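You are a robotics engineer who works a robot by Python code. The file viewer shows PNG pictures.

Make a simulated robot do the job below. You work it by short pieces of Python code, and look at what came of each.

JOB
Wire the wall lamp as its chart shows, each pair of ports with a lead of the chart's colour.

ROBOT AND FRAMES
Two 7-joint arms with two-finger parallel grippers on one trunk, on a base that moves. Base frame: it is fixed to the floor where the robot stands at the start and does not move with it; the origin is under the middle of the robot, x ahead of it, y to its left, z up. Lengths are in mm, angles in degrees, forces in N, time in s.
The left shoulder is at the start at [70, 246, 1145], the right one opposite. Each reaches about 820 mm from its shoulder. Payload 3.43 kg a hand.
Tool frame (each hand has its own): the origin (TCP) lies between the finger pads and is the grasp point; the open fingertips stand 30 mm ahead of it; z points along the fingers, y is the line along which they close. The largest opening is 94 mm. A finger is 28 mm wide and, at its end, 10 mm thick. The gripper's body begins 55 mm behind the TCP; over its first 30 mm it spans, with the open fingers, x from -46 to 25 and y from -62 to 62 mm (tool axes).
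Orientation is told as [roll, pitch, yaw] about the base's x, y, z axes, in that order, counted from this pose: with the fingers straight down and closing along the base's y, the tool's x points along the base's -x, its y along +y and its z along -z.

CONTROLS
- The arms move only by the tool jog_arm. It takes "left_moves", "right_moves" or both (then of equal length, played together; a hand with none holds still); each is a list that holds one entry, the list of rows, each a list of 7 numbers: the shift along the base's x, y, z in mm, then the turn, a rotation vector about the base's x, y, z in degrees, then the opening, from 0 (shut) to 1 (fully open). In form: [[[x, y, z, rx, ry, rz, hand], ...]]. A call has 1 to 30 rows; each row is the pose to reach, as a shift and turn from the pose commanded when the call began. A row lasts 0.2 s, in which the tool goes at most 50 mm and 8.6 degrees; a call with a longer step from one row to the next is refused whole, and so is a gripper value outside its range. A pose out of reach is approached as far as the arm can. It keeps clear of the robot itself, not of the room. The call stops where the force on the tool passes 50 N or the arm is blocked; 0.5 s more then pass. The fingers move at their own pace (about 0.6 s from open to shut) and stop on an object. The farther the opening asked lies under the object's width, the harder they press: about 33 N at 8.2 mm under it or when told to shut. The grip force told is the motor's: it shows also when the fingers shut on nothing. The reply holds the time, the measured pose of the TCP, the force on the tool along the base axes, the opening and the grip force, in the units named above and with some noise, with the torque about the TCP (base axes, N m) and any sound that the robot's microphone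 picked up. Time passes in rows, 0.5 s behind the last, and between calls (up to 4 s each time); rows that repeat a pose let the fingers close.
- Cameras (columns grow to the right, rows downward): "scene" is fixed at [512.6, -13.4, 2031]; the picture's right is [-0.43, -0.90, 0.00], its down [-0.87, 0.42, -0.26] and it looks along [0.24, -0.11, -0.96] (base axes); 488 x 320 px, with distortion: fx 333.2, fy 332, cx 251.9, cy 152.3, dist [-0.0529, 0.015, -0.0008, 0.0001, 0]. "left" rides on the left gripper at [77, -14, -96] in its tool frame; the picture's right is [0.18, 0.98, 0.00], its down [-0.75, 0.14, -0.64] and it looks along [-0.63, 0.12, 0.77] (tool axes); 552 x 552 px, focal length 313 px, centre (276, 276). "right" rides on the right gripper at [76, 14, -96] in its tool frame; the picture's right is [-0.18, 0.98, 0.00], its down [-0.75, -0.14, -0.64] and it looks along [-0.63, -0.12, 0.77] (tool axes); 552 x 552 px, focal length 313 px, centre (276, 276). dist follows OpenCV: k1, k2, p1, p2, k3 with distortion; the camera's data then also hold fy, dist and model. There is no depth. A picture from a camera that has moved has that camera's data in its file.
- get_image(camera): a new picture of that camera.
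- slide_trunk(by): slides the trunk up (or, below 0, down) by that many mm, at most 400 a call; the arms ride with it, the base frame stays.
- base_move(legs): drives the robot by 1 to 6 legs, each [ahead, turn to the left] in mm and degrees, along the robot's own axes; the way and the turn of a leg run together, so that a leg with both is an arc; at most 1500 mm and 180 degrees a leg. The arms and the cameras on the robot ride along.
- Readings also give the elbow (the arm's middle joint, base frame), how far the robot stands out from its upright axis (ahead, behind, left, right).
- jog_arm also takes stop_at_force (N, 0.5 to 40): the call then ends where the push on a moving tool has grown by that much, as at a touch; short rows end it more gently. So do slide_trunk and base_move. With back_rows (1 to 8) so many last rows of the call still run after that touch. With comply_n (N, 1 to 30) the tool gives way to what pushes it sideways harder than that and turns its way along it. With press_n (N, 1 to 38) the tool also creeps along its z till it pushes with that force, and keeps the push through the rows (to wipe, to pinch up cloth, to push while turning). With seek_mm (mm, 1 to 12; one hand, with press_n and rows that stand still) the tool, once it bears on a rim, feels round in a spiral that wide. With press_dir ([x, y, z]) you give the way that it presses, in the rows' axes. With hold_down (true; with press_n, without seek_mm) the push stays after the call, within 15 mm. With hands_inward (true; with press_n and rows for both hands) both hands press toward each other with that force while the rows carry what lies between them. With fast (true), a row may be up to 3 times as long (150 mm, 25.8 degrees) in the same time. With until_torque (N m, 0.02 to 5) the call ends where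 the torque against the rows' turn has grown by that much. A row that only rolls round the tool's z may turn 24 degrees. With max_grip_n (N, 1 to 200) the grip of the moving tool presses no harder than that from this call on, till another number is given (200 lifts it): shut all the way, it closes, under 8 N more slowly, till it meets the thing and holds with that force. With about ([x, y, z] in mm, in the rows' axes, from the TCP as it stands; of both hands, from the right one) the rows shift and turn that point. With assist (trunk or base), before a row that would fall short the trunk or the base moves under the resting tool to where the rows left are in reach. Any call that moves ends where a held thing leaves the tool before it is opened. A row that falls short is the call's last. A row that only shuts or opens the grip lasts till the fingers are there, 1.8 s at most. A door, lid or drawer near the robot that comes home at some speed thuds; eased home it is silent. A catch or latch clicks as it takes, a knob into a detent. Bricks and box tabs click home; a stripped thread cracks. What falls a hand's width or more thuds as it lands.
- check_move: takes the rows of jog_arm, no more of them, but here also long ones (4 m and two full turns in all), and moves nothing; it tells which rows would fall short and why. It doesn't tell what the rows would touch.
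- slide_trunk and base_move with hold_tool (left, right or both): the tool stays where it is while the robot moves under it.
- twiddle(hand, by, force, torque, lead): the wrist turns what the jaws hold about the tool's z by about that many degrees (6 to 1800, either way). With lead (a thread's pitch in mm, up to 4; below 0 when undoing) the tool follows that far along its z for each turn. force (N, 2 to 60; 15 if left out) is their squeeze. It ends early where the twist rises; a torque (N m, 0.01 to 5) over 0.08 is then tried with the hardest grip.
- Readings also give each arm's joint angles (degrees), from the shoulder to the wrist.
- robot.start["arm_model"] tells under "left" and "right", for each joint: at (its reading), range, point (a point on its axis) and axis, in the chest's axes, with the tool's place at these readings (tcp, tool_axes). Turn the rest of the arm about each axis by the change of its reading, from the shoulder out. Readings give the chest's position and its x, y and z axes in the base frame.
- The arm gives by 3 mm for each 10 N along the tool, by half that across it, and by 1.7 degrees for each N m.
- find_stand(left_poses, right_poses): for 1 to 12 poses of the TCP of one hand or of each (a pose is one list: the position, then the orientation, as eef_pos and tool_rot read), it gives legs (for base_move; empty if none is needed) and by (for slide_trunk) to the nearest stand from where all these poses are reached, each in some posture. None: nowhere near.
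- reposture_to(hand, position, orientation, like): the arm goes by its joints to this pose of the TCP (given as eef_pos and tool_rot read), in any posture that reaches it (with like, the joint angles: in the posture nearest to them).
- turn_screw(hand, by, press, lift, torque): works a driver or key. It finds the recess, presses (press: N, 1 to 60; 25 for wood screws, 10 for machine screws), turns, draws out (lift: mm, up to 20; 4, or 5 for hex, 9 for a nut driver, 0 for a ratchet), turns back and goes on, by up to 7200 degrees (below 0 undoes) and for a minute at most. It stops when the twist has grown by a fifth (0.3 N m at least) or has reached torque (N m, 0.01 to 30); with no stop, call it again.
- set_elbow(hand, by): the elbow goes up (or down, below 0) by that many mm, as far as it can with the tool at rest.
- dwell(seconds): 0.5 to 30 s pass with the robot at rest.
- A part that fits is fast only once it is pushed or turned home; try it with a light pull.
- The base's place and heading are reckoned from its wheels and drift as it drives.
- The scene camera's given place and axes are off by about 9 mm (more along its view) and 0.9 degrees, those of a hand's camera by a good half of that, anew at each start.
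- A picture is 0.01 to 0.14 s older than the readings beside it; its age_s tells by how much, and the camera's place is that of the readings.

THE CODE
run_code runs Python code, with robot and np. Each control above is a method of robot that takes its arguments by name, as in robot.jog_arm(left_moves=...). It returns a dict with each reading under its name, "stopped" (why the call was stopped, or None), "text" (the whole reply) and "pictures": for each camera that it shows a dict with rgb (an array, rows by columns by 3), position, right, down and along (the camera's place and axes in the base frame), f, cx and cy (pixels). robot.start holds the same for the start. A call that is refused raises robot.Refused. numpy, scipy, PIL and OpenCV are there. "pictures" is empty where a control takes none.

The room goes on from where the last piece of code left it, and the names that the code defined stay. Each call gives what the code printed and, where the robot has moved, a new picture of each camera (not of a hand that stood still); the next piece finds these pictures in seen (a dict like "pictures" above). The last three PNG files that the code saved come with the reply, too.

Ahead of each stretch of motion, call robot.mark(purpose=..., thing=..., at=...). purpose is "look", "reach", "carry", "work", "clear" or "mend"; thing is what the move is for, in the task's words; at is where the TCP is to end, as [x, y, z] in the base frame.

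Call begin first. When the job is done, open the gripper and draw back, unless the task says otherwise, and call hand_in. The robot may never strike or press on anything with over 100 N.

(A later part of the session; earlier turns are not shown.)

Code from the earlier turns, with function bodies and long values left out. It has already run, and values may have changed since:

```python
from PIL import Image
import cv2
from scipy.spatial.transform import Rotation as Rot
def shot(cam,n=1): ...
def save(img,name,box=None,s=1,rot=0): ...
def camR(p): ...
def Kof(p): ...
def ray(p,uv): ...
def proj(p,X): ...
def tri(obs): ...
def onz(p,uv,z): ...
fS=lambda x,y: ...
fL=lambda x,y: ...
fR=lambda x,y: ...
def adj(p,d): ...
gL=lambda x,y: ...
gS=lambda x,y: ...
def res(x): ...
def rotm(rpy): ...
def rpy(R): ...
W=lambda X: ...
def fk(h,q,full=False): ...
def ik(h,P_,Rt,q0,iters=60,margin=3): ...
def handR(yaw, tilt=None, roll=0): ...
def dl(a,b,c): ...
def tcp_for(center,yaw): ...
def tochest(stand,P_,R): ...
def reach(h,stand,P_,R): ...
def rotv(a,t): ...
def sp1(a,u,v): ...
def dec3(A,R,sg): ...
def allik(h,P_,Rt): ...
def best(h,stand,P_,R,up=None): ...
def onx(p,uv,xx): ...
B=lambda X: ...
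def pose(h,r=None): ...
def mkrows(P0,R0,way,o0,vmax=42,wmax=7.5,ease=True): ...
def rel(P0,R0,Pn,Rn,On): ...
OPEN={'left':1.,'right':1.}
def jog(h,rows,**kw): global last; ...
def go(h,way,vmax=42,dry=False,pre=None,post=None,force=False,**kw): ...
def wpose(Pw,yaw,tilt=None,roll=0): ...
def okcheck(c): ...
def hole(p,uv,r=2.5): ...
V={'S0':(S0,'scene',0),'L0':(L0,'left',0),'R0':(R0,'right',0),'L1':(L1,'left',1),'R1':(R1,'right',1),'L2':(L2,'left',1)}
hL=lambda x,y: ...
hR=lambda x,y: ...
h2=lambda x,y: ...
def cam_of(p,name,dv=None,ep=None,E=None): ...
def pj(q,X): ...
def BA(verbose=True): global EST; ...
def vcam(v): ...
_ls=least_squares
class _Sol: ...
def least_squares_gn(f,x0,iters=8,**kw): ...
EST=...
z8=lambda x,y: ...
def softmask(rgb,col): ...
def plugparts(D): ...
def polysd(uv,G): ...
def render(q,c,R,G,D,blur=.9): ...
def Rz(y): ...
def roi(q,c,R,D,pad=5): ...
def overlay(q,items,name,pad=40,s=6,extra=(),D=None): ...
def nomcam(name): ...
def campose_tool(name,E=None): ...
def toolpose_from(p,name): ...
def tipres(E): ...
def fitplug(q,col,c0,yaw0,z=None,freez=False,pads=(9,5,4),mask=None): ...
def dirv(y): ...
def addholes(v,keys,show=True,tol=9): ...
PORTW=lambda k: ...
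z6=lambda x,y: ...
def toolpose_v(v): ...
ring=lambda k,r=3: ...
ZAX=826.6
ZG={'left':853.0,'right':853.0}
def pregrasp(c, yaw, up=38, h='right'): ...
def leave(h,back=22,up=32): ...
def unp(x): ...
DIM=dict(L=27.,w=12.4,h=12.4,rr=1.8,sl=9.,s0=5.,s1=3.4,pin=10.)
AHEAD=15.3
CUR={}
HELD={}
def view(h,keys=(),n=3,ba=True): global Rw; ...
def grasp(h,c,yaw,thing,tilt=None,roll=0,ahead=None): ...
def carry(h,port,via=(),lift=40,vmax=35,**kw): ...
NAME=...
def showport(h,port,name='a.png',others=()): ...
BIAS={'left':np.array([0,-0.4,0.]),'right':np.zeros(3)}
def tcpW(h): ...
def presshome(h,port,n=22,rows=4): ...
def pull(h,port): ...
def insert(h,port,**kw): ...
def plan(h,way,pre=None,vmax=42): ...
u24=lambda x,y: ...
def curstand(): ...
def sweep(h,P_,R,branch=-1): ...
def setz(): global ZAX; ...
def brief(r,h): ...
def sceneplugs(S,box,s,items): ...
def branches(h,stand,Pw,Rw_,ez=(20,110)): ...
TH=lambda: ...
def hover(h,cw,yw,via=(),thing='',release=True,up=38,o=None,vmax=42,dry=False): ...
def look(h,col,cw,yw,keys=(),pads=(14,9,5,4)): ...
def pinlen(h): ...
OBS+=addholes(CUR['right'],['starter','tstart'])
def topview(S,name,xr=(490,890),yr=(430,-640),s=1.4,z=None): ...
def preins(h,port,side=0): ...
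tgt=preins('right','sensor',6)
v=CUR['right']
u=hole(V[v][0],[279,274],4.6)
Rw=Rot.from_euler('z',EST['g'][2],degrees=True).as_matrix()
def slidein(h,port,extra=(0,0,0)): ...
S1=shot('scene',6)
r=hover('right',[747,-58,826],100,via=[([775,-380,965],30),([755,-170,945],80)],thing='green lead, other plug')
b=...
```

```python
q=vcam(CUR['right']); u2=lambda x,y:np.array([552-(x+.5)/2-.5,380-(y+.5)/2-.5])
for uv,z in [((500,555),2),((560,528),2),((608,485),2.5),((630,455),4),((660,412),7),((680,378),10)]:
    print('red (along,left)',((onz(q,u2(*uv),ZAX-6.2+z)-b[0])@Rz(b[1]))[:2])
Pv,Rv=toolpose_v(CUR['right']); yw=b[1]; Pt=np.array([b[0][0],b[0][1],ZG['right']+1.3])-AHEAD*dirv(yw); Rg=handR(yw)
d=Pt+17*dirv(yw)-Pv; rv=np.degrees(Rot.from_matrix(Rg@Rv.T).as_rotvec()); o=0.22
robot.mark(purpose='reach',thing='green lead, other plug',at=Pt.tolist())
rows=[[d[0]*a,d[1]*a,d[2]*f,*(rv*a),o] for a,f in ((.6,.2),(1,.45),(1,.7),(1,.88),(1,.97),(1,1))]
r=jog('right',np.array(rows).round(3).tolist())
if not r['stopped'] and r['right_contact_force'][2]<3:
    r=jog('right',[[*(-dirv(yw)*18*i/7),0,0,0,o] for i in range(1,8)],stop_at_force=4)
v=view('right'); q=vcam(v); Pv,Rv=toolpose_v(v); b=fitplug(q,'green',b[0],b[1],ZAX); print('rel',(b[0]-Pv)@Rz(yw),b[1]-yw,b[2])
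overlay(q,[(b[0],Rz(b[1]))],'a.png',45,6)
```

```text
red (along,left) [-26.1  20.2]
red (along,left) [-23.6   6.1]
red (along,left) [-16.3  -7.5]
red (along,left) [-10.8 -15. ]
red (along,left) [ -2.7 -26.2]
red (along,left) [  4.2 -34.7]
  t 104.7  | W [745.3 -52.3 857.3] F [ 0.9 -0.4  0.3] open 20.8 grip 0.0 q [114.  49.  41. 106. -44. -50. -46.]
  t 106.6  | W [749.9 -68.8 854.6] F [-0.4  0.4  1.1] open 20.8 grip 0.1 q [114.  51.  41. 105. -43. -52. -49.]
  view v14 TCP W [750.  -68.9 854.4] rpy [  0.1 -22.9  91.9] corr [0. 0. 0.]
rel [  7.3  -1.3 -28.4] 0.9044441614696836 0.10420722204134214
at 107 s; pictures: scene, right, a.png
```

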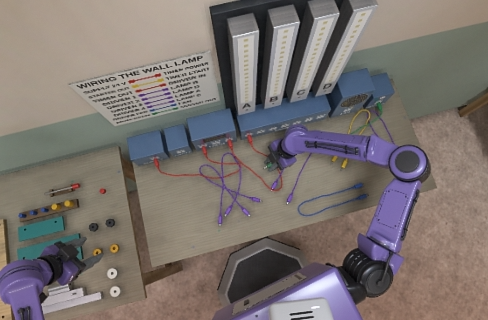

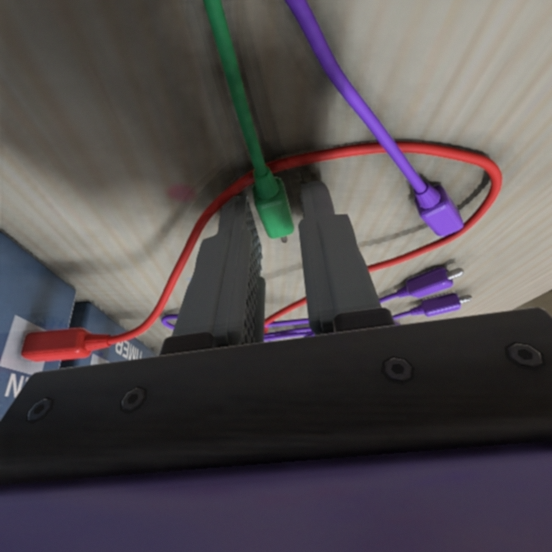

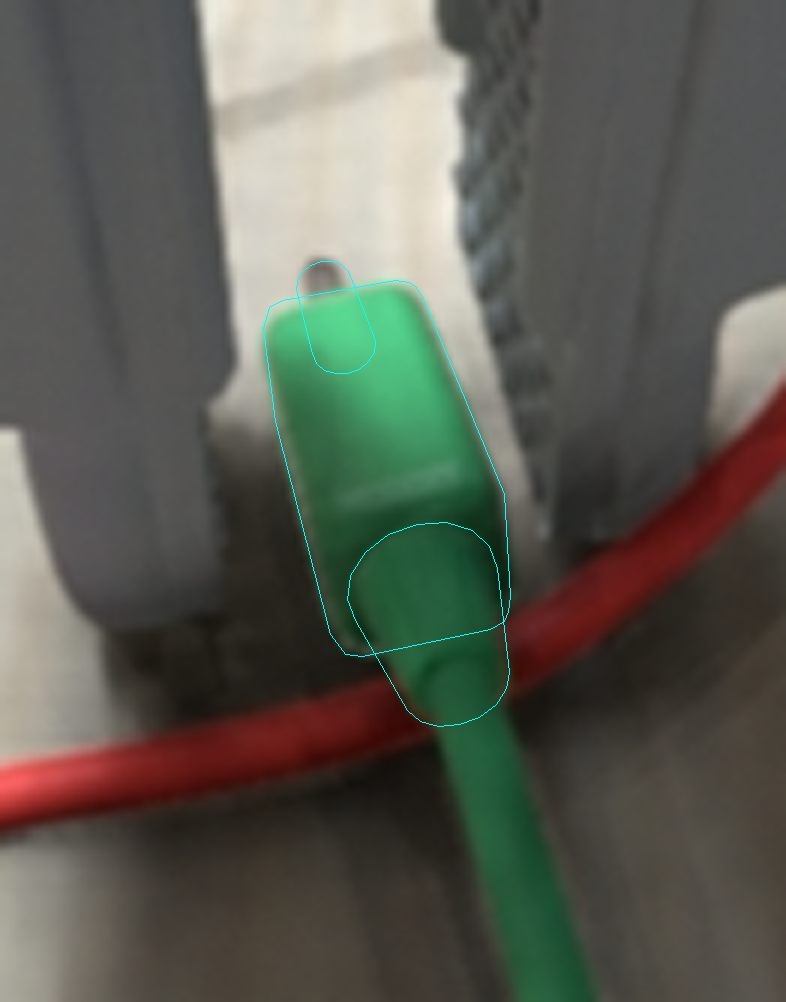

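```python
f=dirv(yw); s=dirv(yw-90)*1.0; Z=np.array([0,0,1.])
robot.mark(purpose='mend',thing='green lead, lift its plug off the red cable',at=(Pv+24*f).tolist())
rows=[[*s,0,0,0,0.06],[*(s+4*Z),0,0,0,0.06],[*(s+8*Z+7*f),0,0,0,0.06],[*(s+8*Z+17*f),0,0,0,0.06],[*(s+5*Z+24*f),0,0,0,0.06],[*(s+2*Z+24*f),0,0,0,0.06],[*(s+1*Z+24*f),0,0,0,0.06],[*(s+1*Z+24*f),0,0,0,0.06],[*(s+1*Z+24*f),0,0,0,0.23]]
r=jog('right',np.array(rows).round(3).tolist())
v=view('right'); q=vcam(v); Pv,Rv=toolpose_v(v); b=fitplug(q,'green',Pv+8*f,b[1],ZAX); print('rel',(b[0]-Pv)@Rz(yw),b[1]-yw,b[2])
overlay(q,[(b[0],Rz(b[1]))],'a.png',60,5)
```

```text
t 108.9  | W [744.7 -46.1 857.1] F [-0.4 -0.5  0.8] open 22.3 grip 0.0 q [115.  47.  41. 106. -44. -50. -46.]
  view v15 TCP W [745.3 -45.9 856.8] rpy [  0.1 -22.8  91.8] corr [0. 0. 0.]
rel [ -5.3  -0.2 -30.8] 3.1472674524959814 0.18201100409268137
at 109 s; pictures: scene, right, a.png
```

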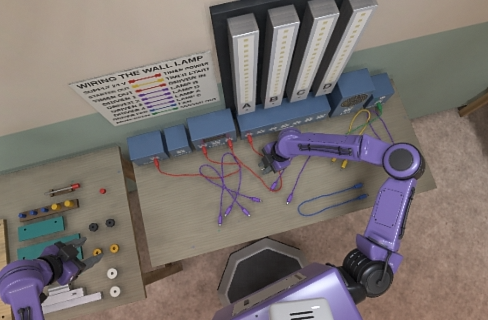

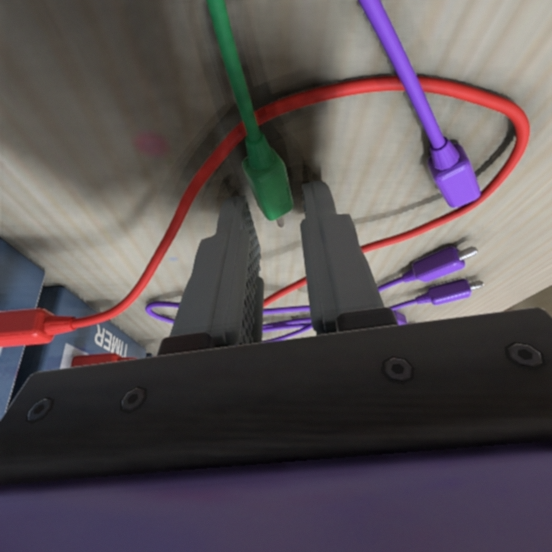

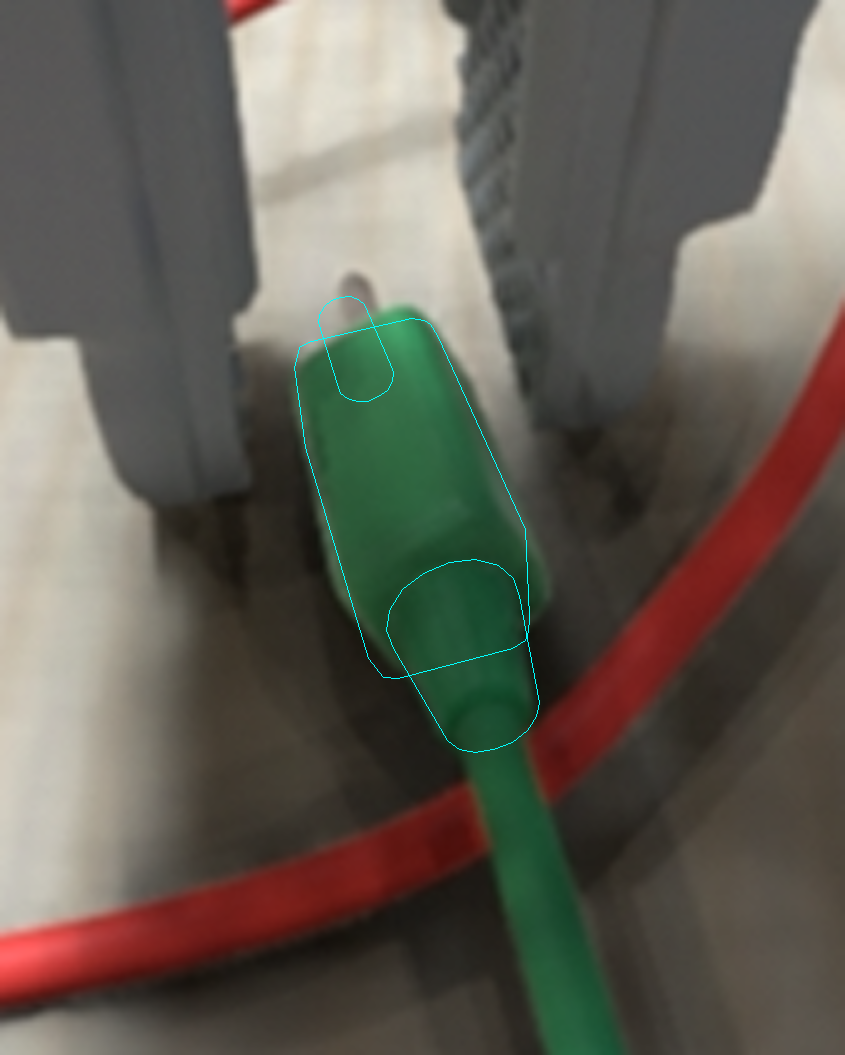

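```python
def Rplug(y,p,r): return Rot.from_euler('ZYX',[y,p,r],degrees=True).as_matrix()
def fit6(q,col,c0,y0,rolls=(-25,0,25),p0=4):
    M=softmask(q['rgb'],col); body=plugparts(DIM)[0]; best_=None
    def pz(x):
        R=Rplug(*x[2:5]); z=ZAX-6.2-(body@R.T)[:,2].min(); return np.r_[x[:2],z],R
    for r0 in rolls:
        x=np.r_[c0[:2],y0,p0,r0]
        for pad in (8,5,5):
            G=roi(q,*pz(x),DIM,pad); s=_ls(lambda y:render(q,*pz(y),G,DIM)[0]-M[G[:,1],G[:,0]],x,max_nfev=20); x=s.x
        e=np.sqrt(np.mean(s.fun**2)); print('   ',x,round(e,3))
        if best_ is None or e<best_[0]: best_=(e,x,pz(x))
    return best_
e,x6,(c6,R6)=fit6(q,'green',b[0],b[1]); print('rel',(c6-Pv)@Rz(yw),c6[2]-ZAX)
DD=dict(DIM,pin=15.); overlay(q,[(c6,R6)],'a.png',40,6,D=DD)
for vv in ('v13','v14'):
    print(vv); e,xx,(cc,RR)=fit6(vcam(vv),'green',B([746,-57,0]),b[1],rolls=(0,)); print(W(cc))
print(W(c6)); topview(shot('scene',6),'b.png',(600,880),(100,-400),2.6)
```

```text
[ 725.  -187.8   93.2   -1.   -24.1] 0.075
    [ 724.7 -187.3   95.6   -3.5    1.2] 0.169
    [ 724.7 -187.4   95.6   -3.7    1.1] 0.172
rel [ -6.8  -0.4 -29.3] 1.5004958447449326
v13
    [ 723.6 -190.3   91.7    2.3   -4.5] 0.085
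[746.2 -55.1 826.8]
v14
    [ 725.7 -198.4   92.3    4.1   -4.6] 0.062
[749.7 -62.7 827.2]
[747.1 -52.5 827.5]
at 109 s; pictures: a.png, b.png
```

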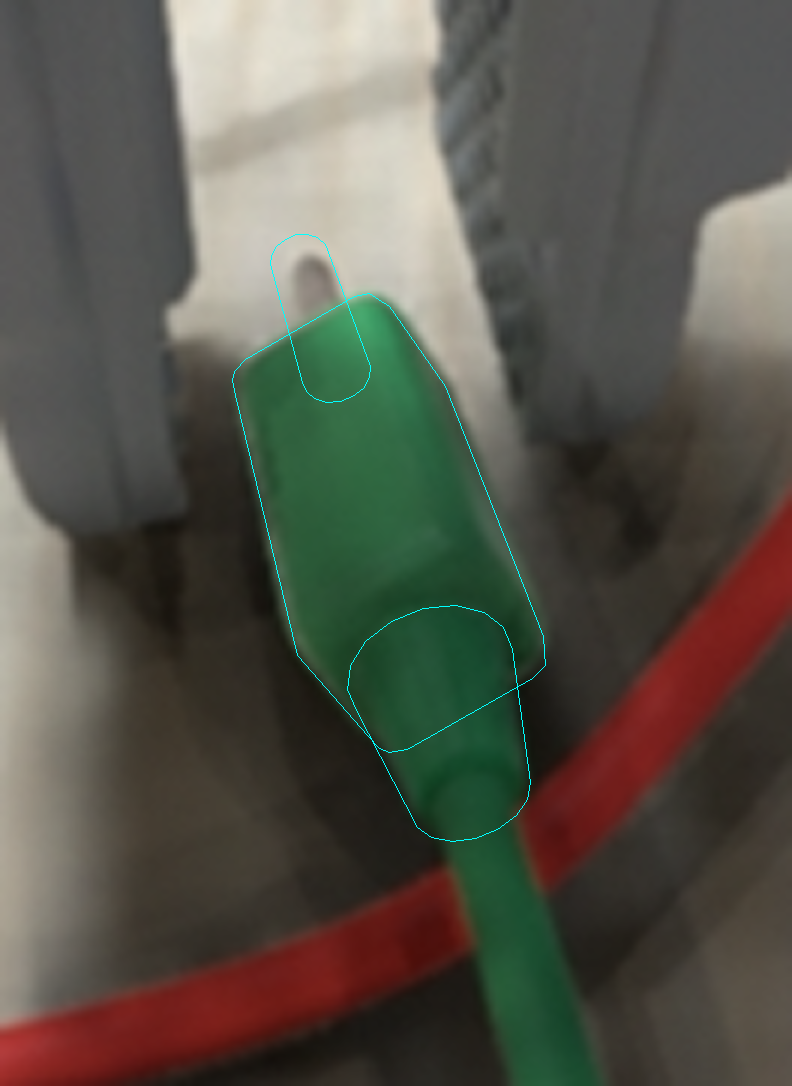

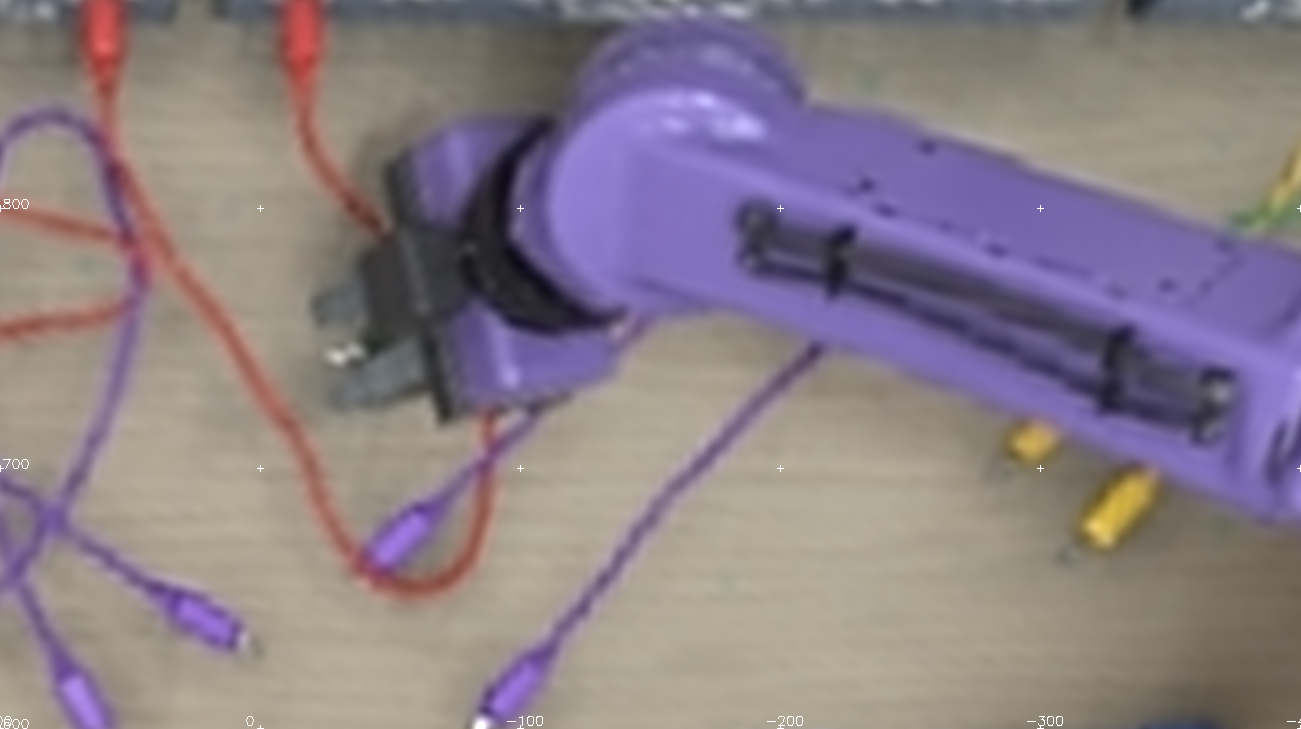

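```python
dz=ZG['right']+0.9-Pv[2]; o=0.21
robot.mark(purpose='reach',thing='green lead, other plug',at=(Pv-22*f+[0,0,dz]).tolist())
r=jog('right',[[*(-f*22*i/8+Z*dz*min(1,i/2)),0,0,0,OPEN['right']] for i in range(1,9)],stop_at_force=4)
v=view('right'); q=vcam(v); Pv,Rv=toolpose_v(v)
e,x6,(c6,R6)=fit6(q,'green',Pv+13*f,yw,rolls=(-25,0),p0=0); print('rel',(c6-Pv)@Rz(yw),c6[2]-ZAX,x6[2]-yw)
overlay(q,[(c6,R6)],'a.png',45,6,D=DD)
```

```text
t 111.0  | W [751.1 -68.1 854.7] F [-0.2  0.1 -0.1] open 22.3 grip 0.0 q [115.  50.  40. 105. -43. -51. -49.]
  view v16 TCP W [750.5 -66.8 854.4] rpy [  0.1 -22.8  91.8] corr [0. 0. 0.]
    [ 728.5 -190.9   91.3    1.1  -15.6] 0.122
    [ 728.2 -190.2   93.     1.4   -4. ] 0.076
rel [ 12.3  -3.  -27.9] 0.5828443611917464 0.8781425355497845
at 111 s; pictures: scene, right, a.png
```

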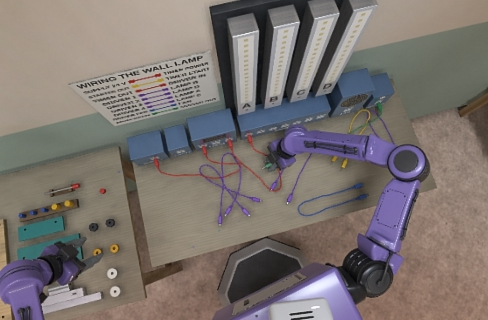

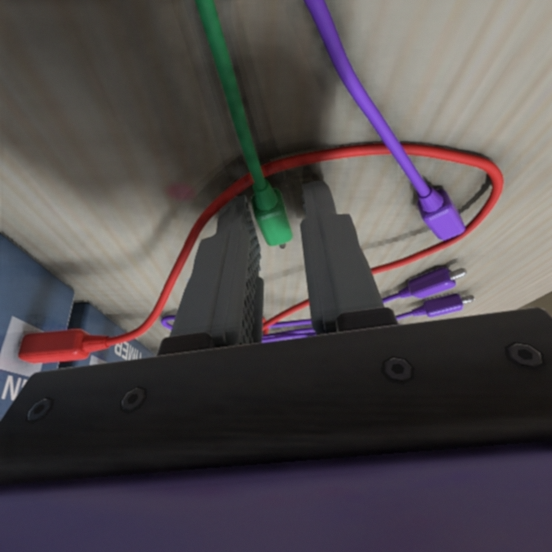

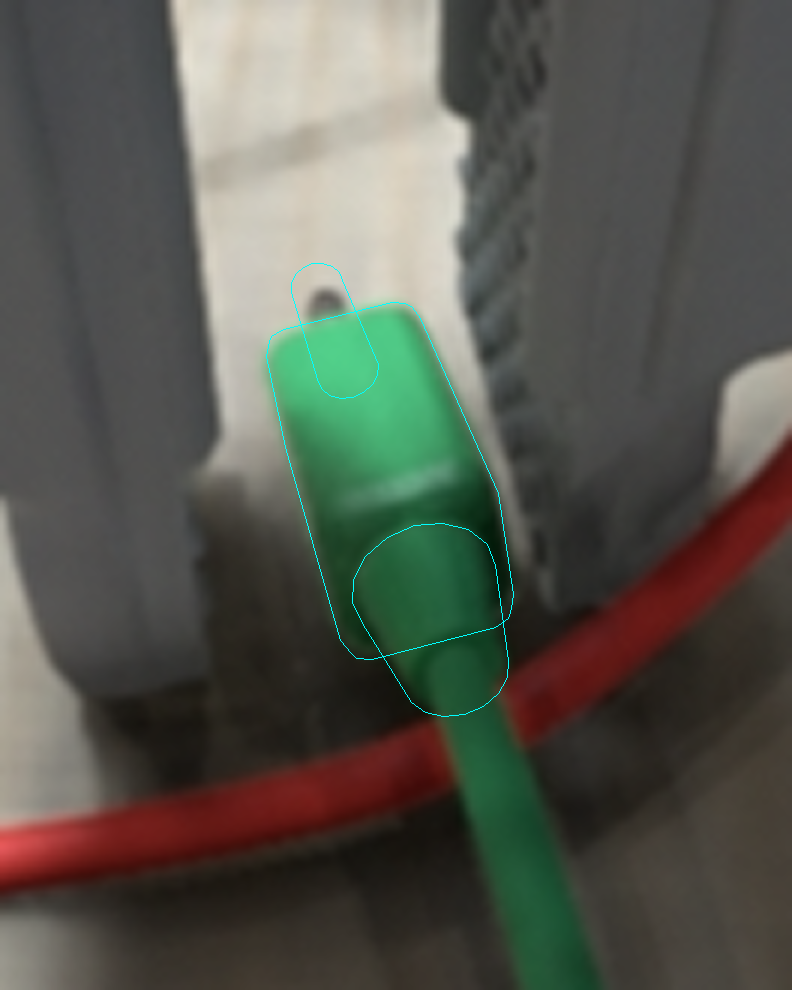

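```python
d=-3.0*f+dirv(yw-90)*1.8+Z*(ZG['right']+0.3-Pv[2])
robot.mark(purpose='reach',thing='green lead, other plug',at=(Pv+d).tolist())
r=jog('right',np.array([[*(d*.5),0,0,0,0.22],[*d,0,0,0,0.2],[*d,0,0,0,0.2],[*d,0,0,0,0]]).round(3).tolist())
v=view('right'); Pv,Rv=toolpose_v(v); HELD['right']=dict(up=0.5*(Pv[2]+ZG['right']+0.3)-ZAX,ahead=28.5,thing='green lead'); print(HELD['right'])
if 10<r['right_opening']<13.5:
    carry('right','dsense',via=[([755,-130,945],72),([775,-250,925],25)],lift=50,vmax=30)
    view('right',['d4','dfan','fan']); showport('right','dsense')
    topview(shot('scene',6),'b.png')
```

```text
t 112.2  | W [752.2 -71.1 854.5] F [ 0.3 -0.3  1.2] open 12.0 grip 33.2 q [114.  50.  40. 104. -42. -52. -50.]
  view v17 TCP W [751.8 -70.  853.9] rpy [  0.2 -22.9  92.3] corr [0. 0. 0.]
{'up': np.float64(27.751885266732643), 'ahead': 28.5, 'thing': 'green lead'}
  rows 17 check: every row is in reach
  t 116.1  | W [ 817.8 -288.2  892.8] F [-0.2  0.5  0.3] open 12.0 grip 33.1 q [143.  76.  19. 110. -87. -60.  62.]
   v18 d4 pred [466.4 235.5] seen [465.7 237. ] diff [-0.7  1.5]
   v18 dfan pred [375.8 249.8] seen [375.4 251.4] diff [-0.3  1.6]
   v18 fan pred [117.5 290.7] seen [117.8 292.4] diff [0.3 1.7]
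  view v18 TCP W [ 816.7 -287.5  892.5] rpy [ -0.4 -22.6 -11. ] corr [-0.4  0.3 -0.5]
  port - plug shoulder (W): [26.7 -0.9  0.8]
at 116 s; pictures: scene, right, a.png, b.png
```

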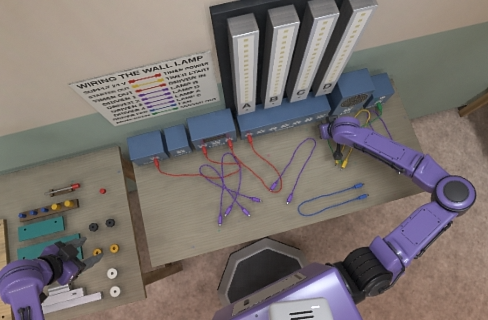

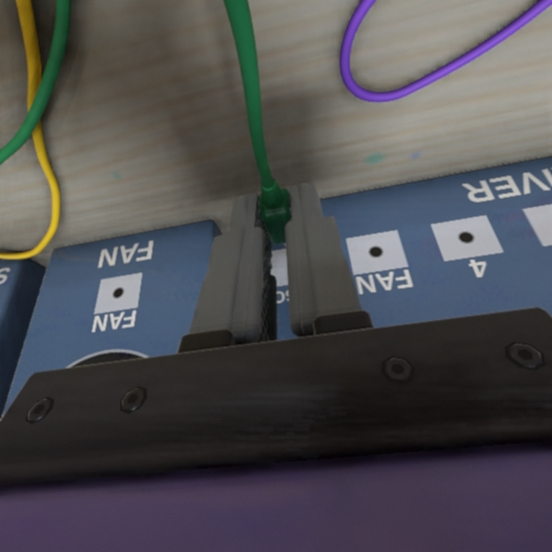

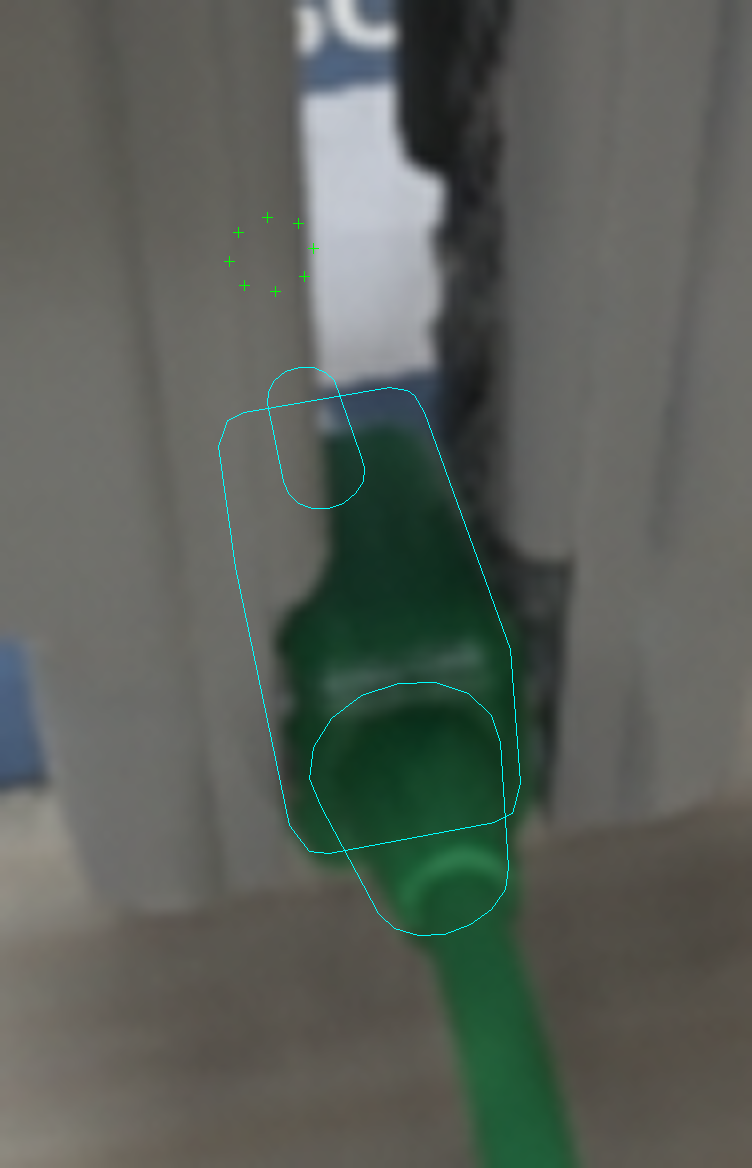

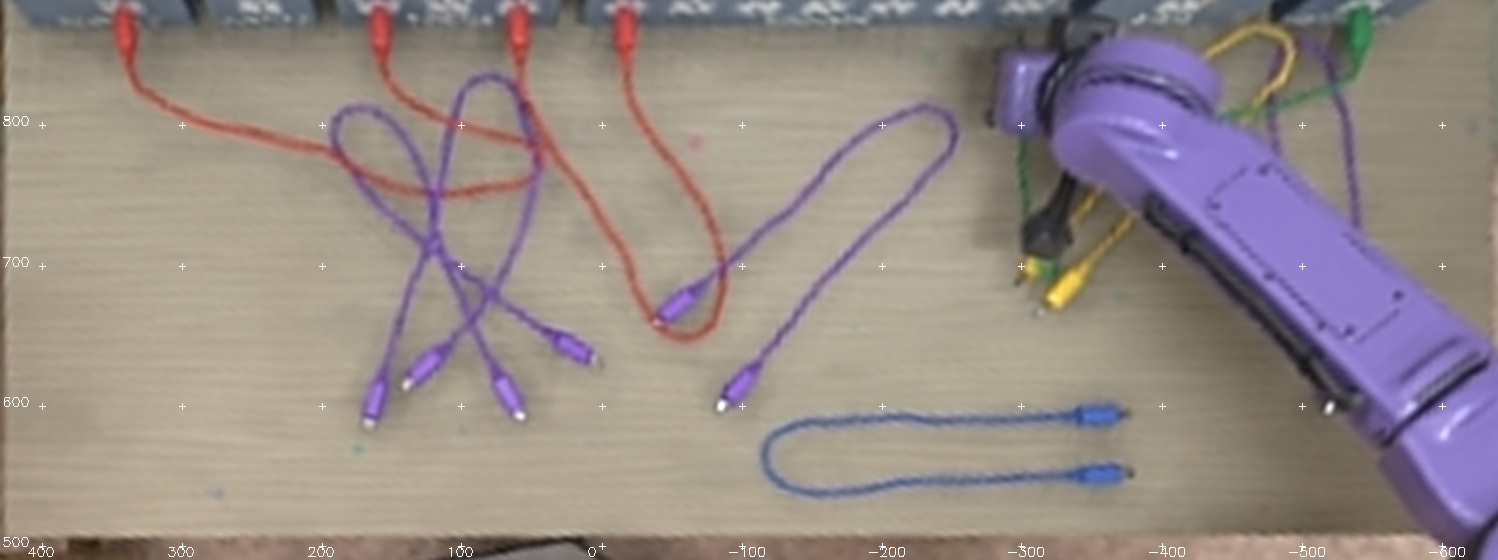

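```python
ims=[np.clip(V[k][0]['rgb'][170:265,245:310]*2.2,0,255).astype(np.uint8) for k in ('v12','v17',CUR['right'])]
im=np.hstack([cv2.resize(a,None,fx=8,fy=8,interpolation=cv2.INTER_CUBIC) for a in ims])
for y in range(170,265,10): cv2.line(im,(0,(y-170)*8+4),(12,(y-170)*8+4),(255,255,0),1); cv2.putText(im,str(y),(14,(y-170)*8+8),0,.4,(255,255,0),1)
Image.fromarray(im).save('a.png')
qt=campose_tool('right')
def inhand(ahead,up,pitch,pts_):
    R=handR(0); c=np.array([ahead-13.5,0,-up]); return pj(qt,(c+np.array(pts_)@Rplug(0,pitch,0).T)@R)
F=[(12.7,-2,5.8),(-12.8,0,5.6),(-22.5,0,2.8),(-13,3,-5.8)]
print(inhand(28.8,26.3,0,F)[:,1])
for a,p_ in [(28.5,0),(26,0),(28.5,4),(27,4),(26,4),(27,7),(26,7),(27,10)]: print(a,p_,inhand(a,27.75-12*np.sin(np.radians(p_)),p_,F)[:,1]-inhand(28.8,26.3,0,F)[:,1])
```

```text
[250.  216.7 195.4 193.2]
28.5 0 [-2.9 -3.3 -3.5 -3.1]
26 0 [-5.7 -7.2 -7.9 -7.2]
28.5 4 [-2.6  0.7  1.9 -0.5]
27 4 [-4.2 -1.5 -0.8 -3. ]
26 4 [-5.4 -3.1 -2.6 -4.6]
27 7 [-4.1  1.5  3.4 -0.9]
26 7 [-5.2  0.   1.6 -2.5]
27 10 [-4.   4.6  7.6  1.4]
at 116 s; pictures: a.png
```

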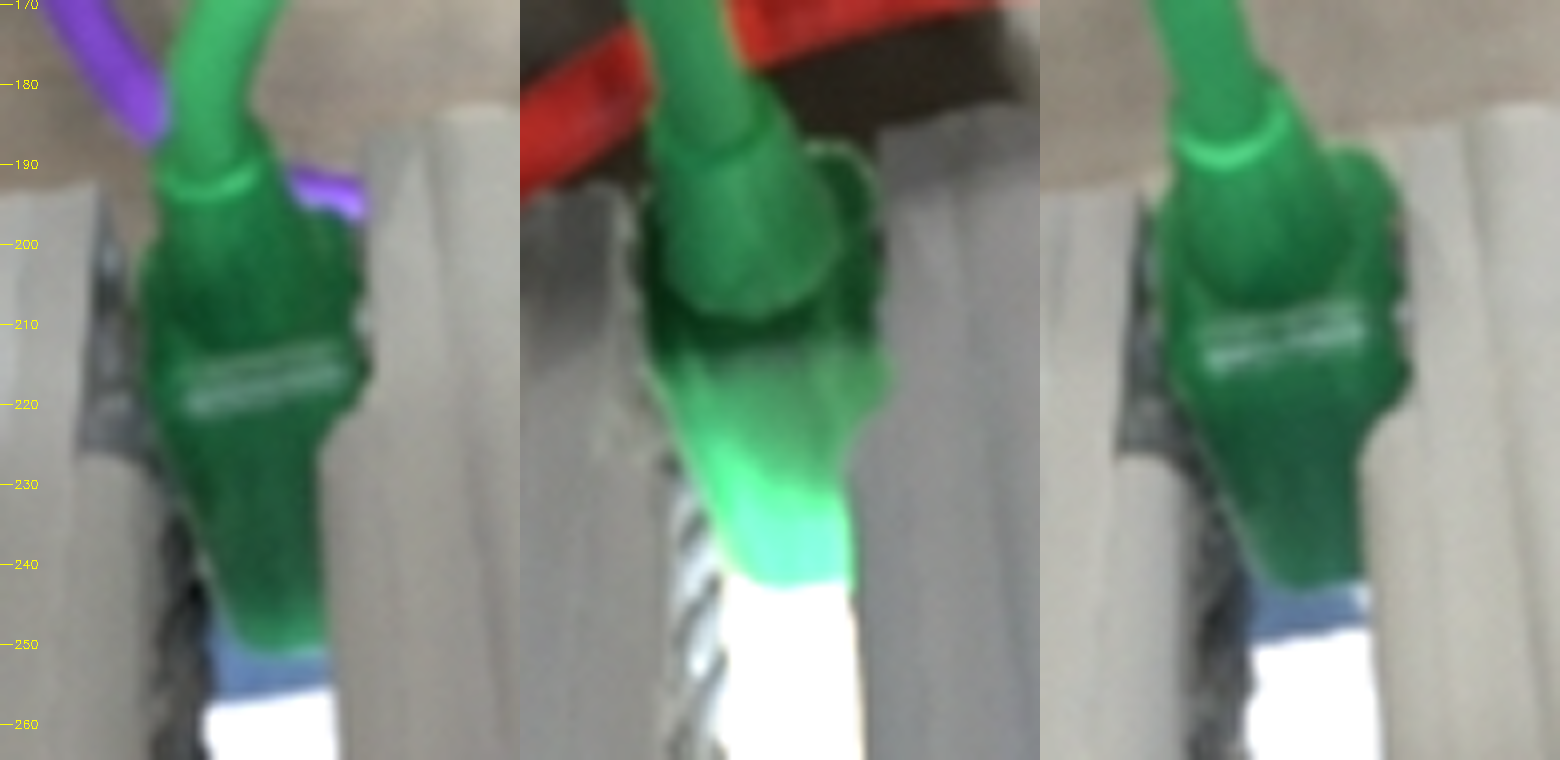

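```python
HELD['right'].update(tilt=27.5,ahead=27.0,up=26.3)
insert('right','dsense')
save(shot('right',2)['rgb'],'a.png',(180,130,380,330),4,180)
```

```text
t 118.8  | W [ 840.2 -290.5  891.5] F [-7.6  0.4  1.8] open 12.0 grip 33.1 q [139.  73.  20. 107. -91. -52.  60.]
  from home [-5.4 -0.9 -0.4]
  t 120.0  | W [ 844.9 -288.3  891.5] F [-11.7  -0.4   2.2] open 12.0 grip 33.0 q [138.  71.  21. 105. -90. -50.  60.]
   > heard: snap
  from home [ 0.5  0.6 -0.3]
  t 122.0 STOP stopped in row 7 (right hand): the force on the tool changed by as much as was asked; the comma | W [ 845.3 -290.7  891.8] F [-0.9 -0.1  2.1] open 12.0 grip 33.2 q [139.  72.  20. 107. -93. -50.  61.]
  after pull: moved [-0.8 -1.4 -0.5] F [-0.9 -0.1  2.1]
HOLDS
at 122 s; pictures: scene, right, a.png
```

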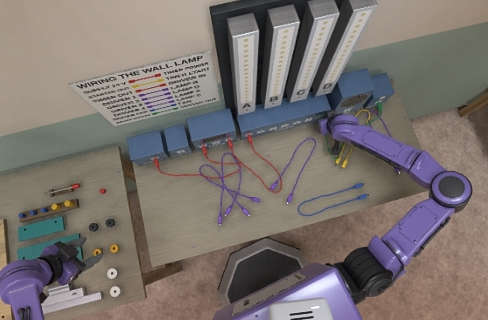

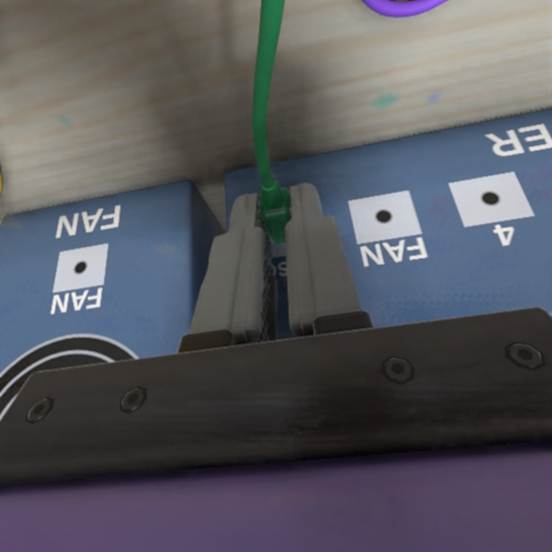

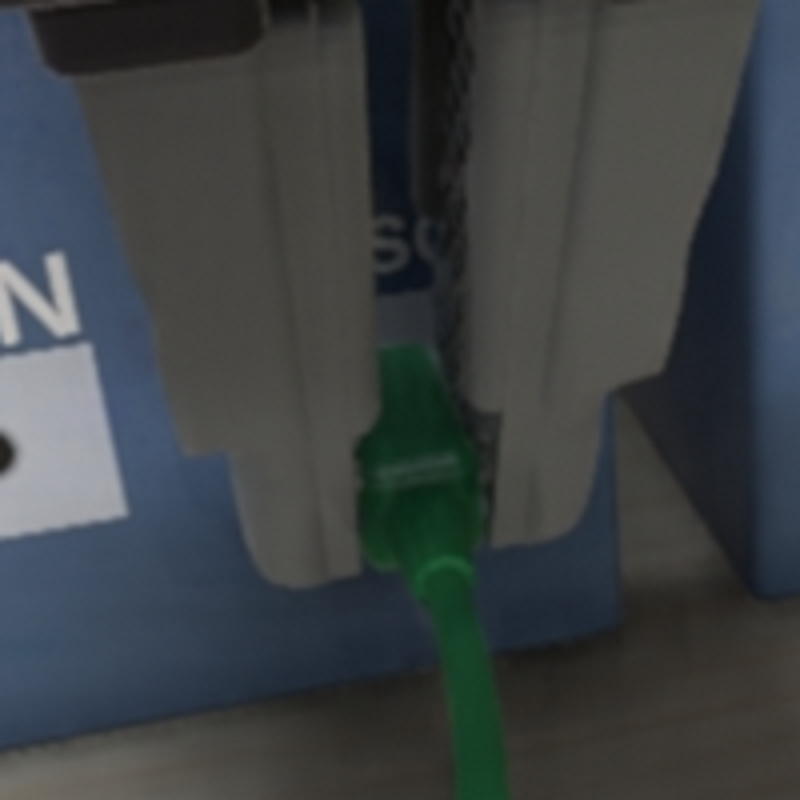

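```python
r=hover('right',[683,-329,826],136,via=[([765,-305,965],45),([715,-335,940],110)],thing='yellow lead',up=42)
if r and not r['stopped']: b=look('right','yellow',[683,-329,826],136); topview(shot('scene',6),'c.png')
```

```text
rows 21 check: every row is in reach
  t 126.7  | W [ 693.7 -341.5  894.5] F [ 0.3 -0.1  0.1] open 24.1 grip 0.0 q [ 150.   96.   21.  100.  -38. -115.  -80.]
  view v19 TCP W [ 693.4 -340.7  892.9] rpy [  0.1 -22.6 125.2] corr [0. 0. 0.]
  plug W [ 683.3 -328.4  826. ] yaw 135.9 rms 0.082
at 127 s; pictures: scene, right, a.png, b.png, c.png
```

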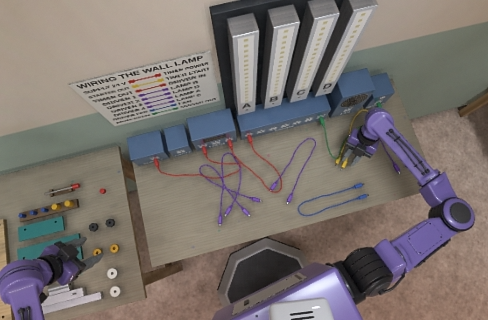

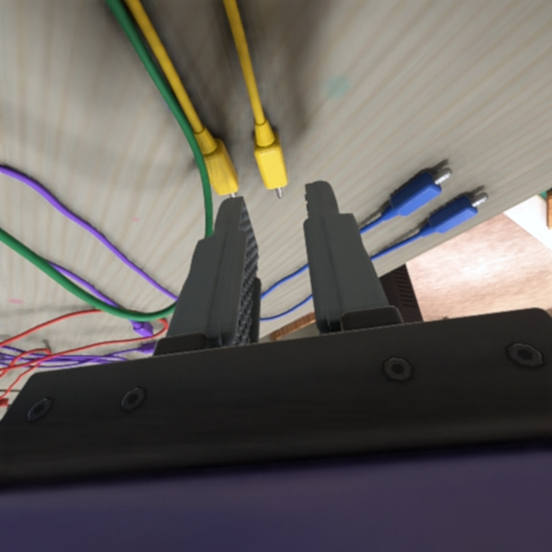

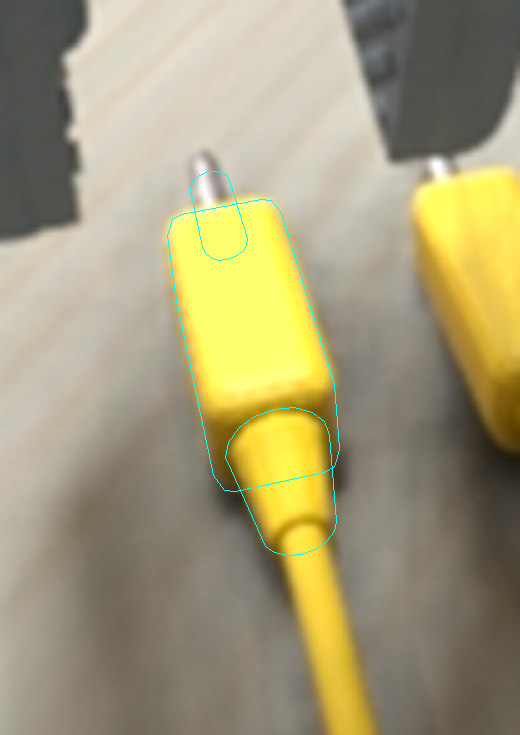

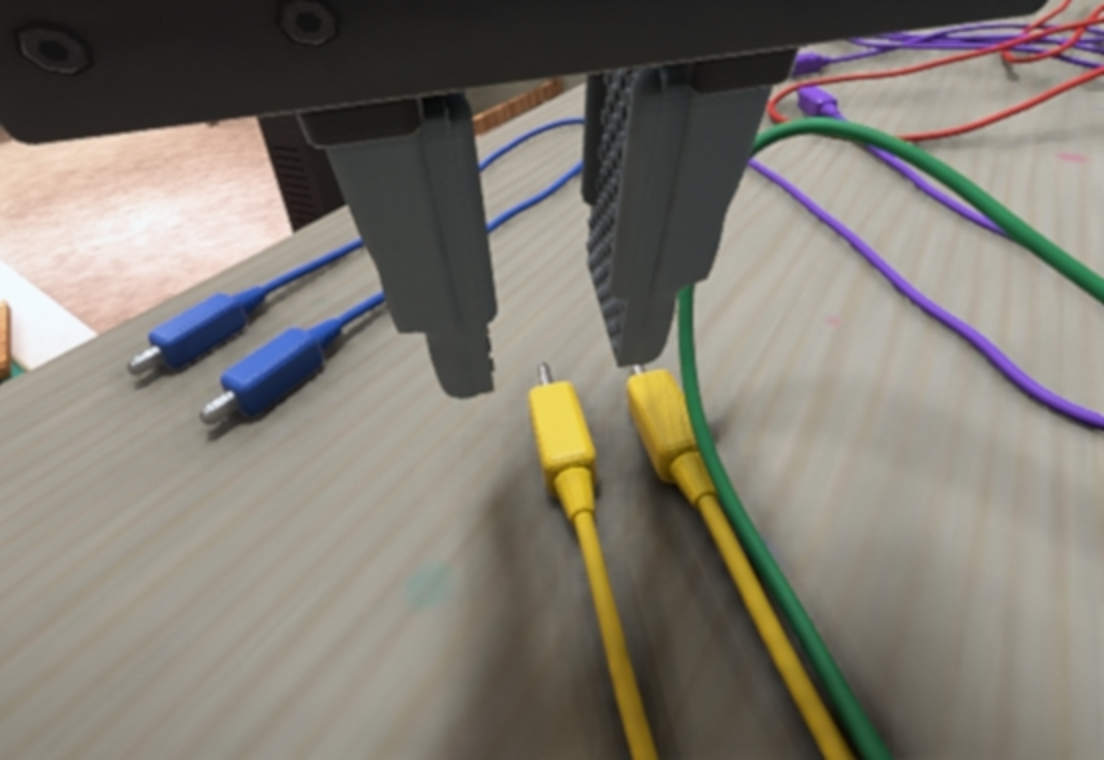

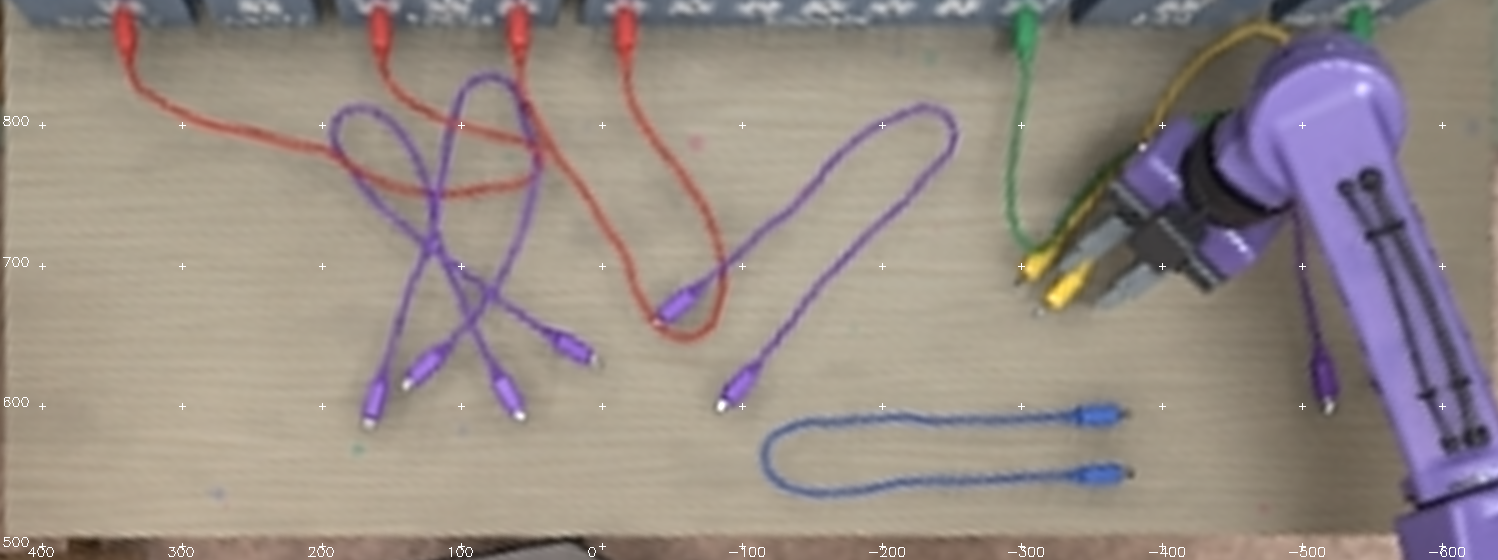

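```python
q=vcam(CUR['right']); b2=fitplug(q,'yellow',B([701,-309,0]),b[1],ZAX); print('other plug rel',(b2[0]-b[0])@Rz(b[1]),b2[1]-b[1],b2[2])
OPEN['right']=0.2
if grasp('right',b[0]+dirv(b[1]+90)*0.8,b[1],'yellow lead'):
    P0,R0=pose('right'); via=wpose([720,-20,975],45)
    robot.mark(purpose='carry',thing='yellow lead',at=via[0].tolist())
    go('right',[(P0+B([-12,-4,45]),R0,0),(*wpose([660,-270,975],115),0),(*wpose([680,-150,985],80),0),(*via,0)],vmax=30)
    topview(shot('scene',6),'a.png'); save(shot('left',3)['rgb'],'b.png',(0,150,250,350),4,180)
```

```text
other plug rel [ -2.6 -26.6  -0. ] 0.44657530954411584 0.19410657614517848
  descend [  0.5   1.  -39.6] [0.4 0.1 0.1]
  t 128.5  | W [ 694.9 -337.6  853.5] F [-0.3 -0.5  1. ] open 12.0 grip 32.7 q [147.  88.  13.  98. -40. -98. -92.]
  held {'up': np.float64(27.296090372583876), 'ahead': 28.8, 'thing': 'yellow lead'} z read 853.3
  rows 16 check: every row is in reach
  t 132.2  | W [717.2 -17.8 975.3] F [ 0.4 -0.   0. ] open 11.9 grip 32.8 q [135.  50.  44. 128. -73. -55.  51.]
at 132 s; pictures: scene, right, a.png, b.png
```

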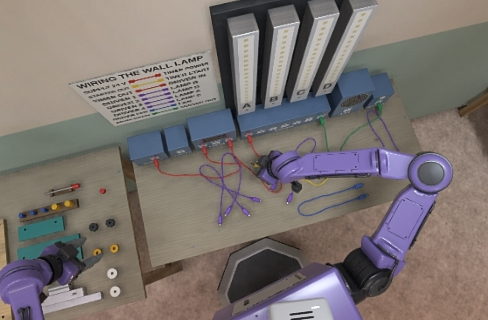

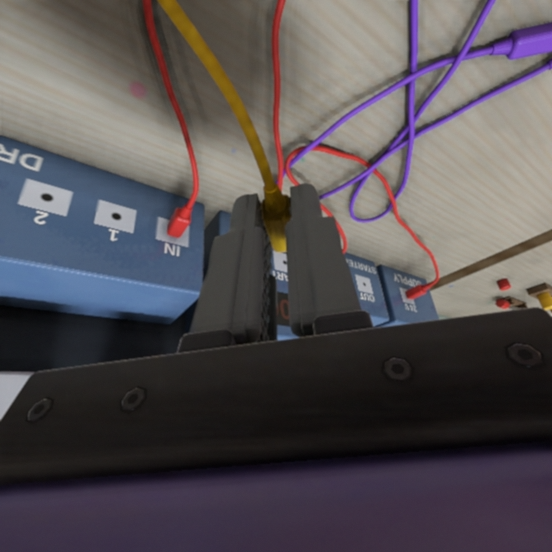

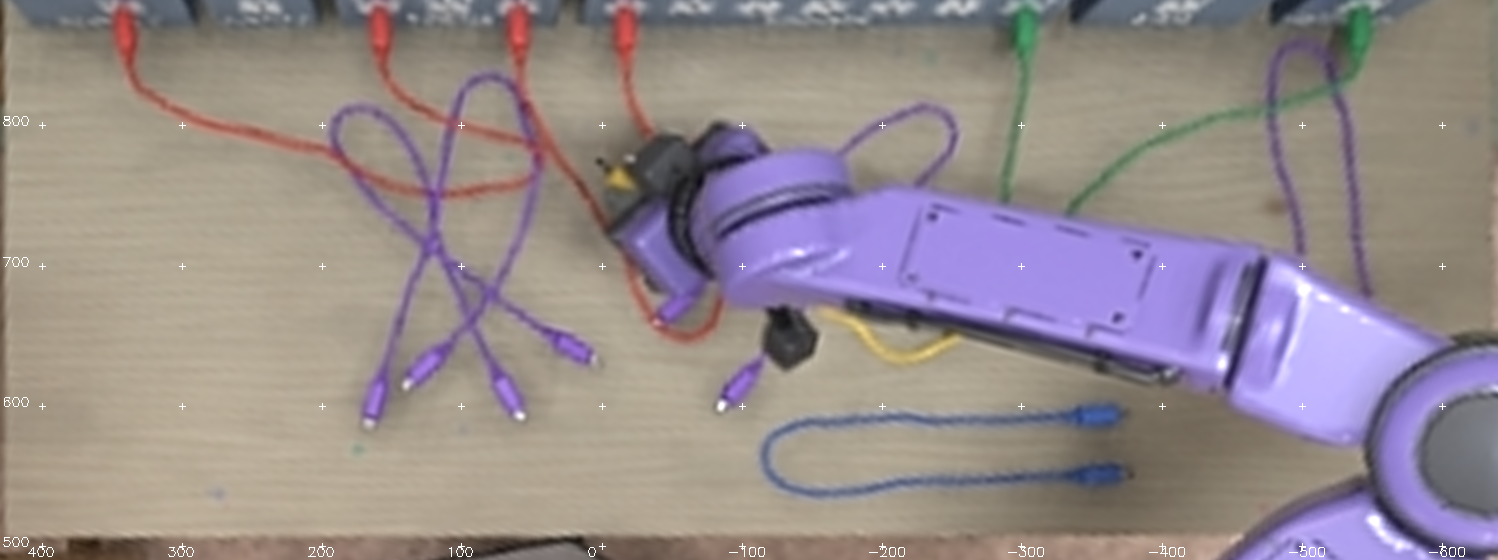

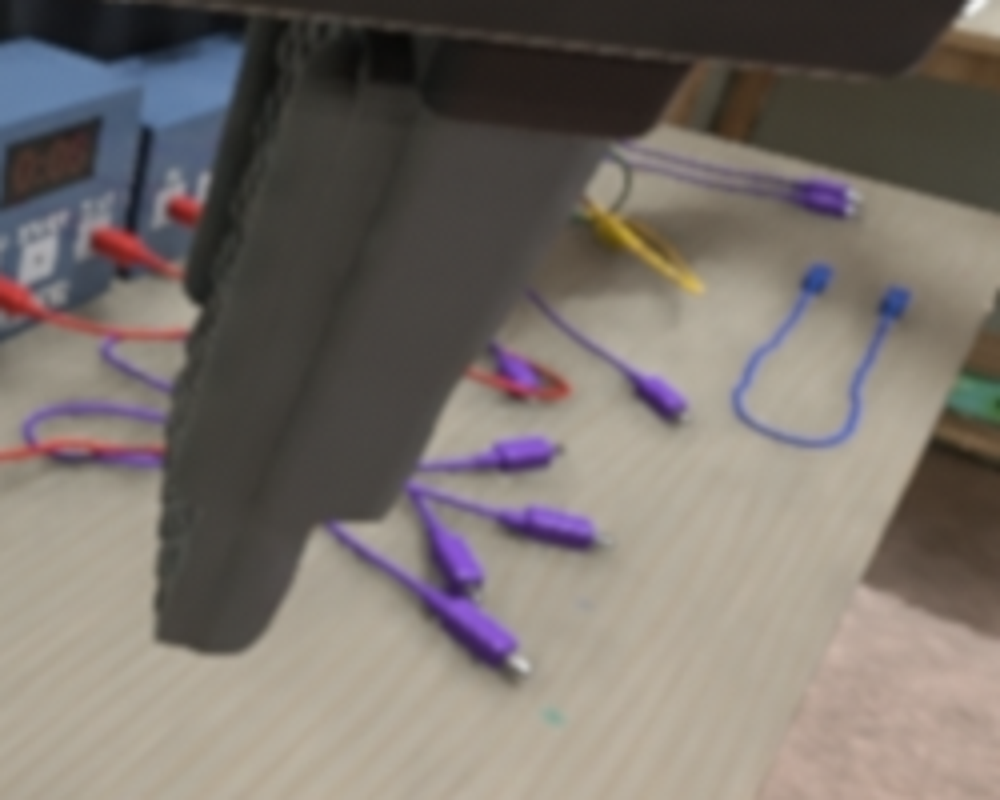

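```python
tgt=preins('right','tstart')
robot.mark(purpose='carry',thing='yellow lead to TIMER START',at=tgt[0].tolist())
go('right',[(*wpose([795,90,935],10),0),(*tgt,0)],vmax=30)
view('right',['starter','d1']); showport('right','tstart')
topview(shot('scene',6),'b.png'); save(shot('left',3)['rgb'],'c.png',(0,150,250,350),4,180)
```

```text
rows 8 check: every row is in reach
  t 134.3  | W [818.3 106.5 892.4] F [ 0.1  0.4 -0.2] open 11.9 grip 33.1 q [117.   5.  43.  87. -67. -55. 101.]
   v20 d1 pred [ 25.8 305.7] seen [ 25.4 306.2] diff [-0.4  0.5]
  view v20 TCP W [818.4 107.5 892.3] rpy [  0.2 -22.5 -10.3] corr [ 0.   0.1 -0.2]
  port - plug shoulder (W): [24.7  1.   0.6]
at 135 s; pictures: scene, right, a.png, b.png, c.png
```

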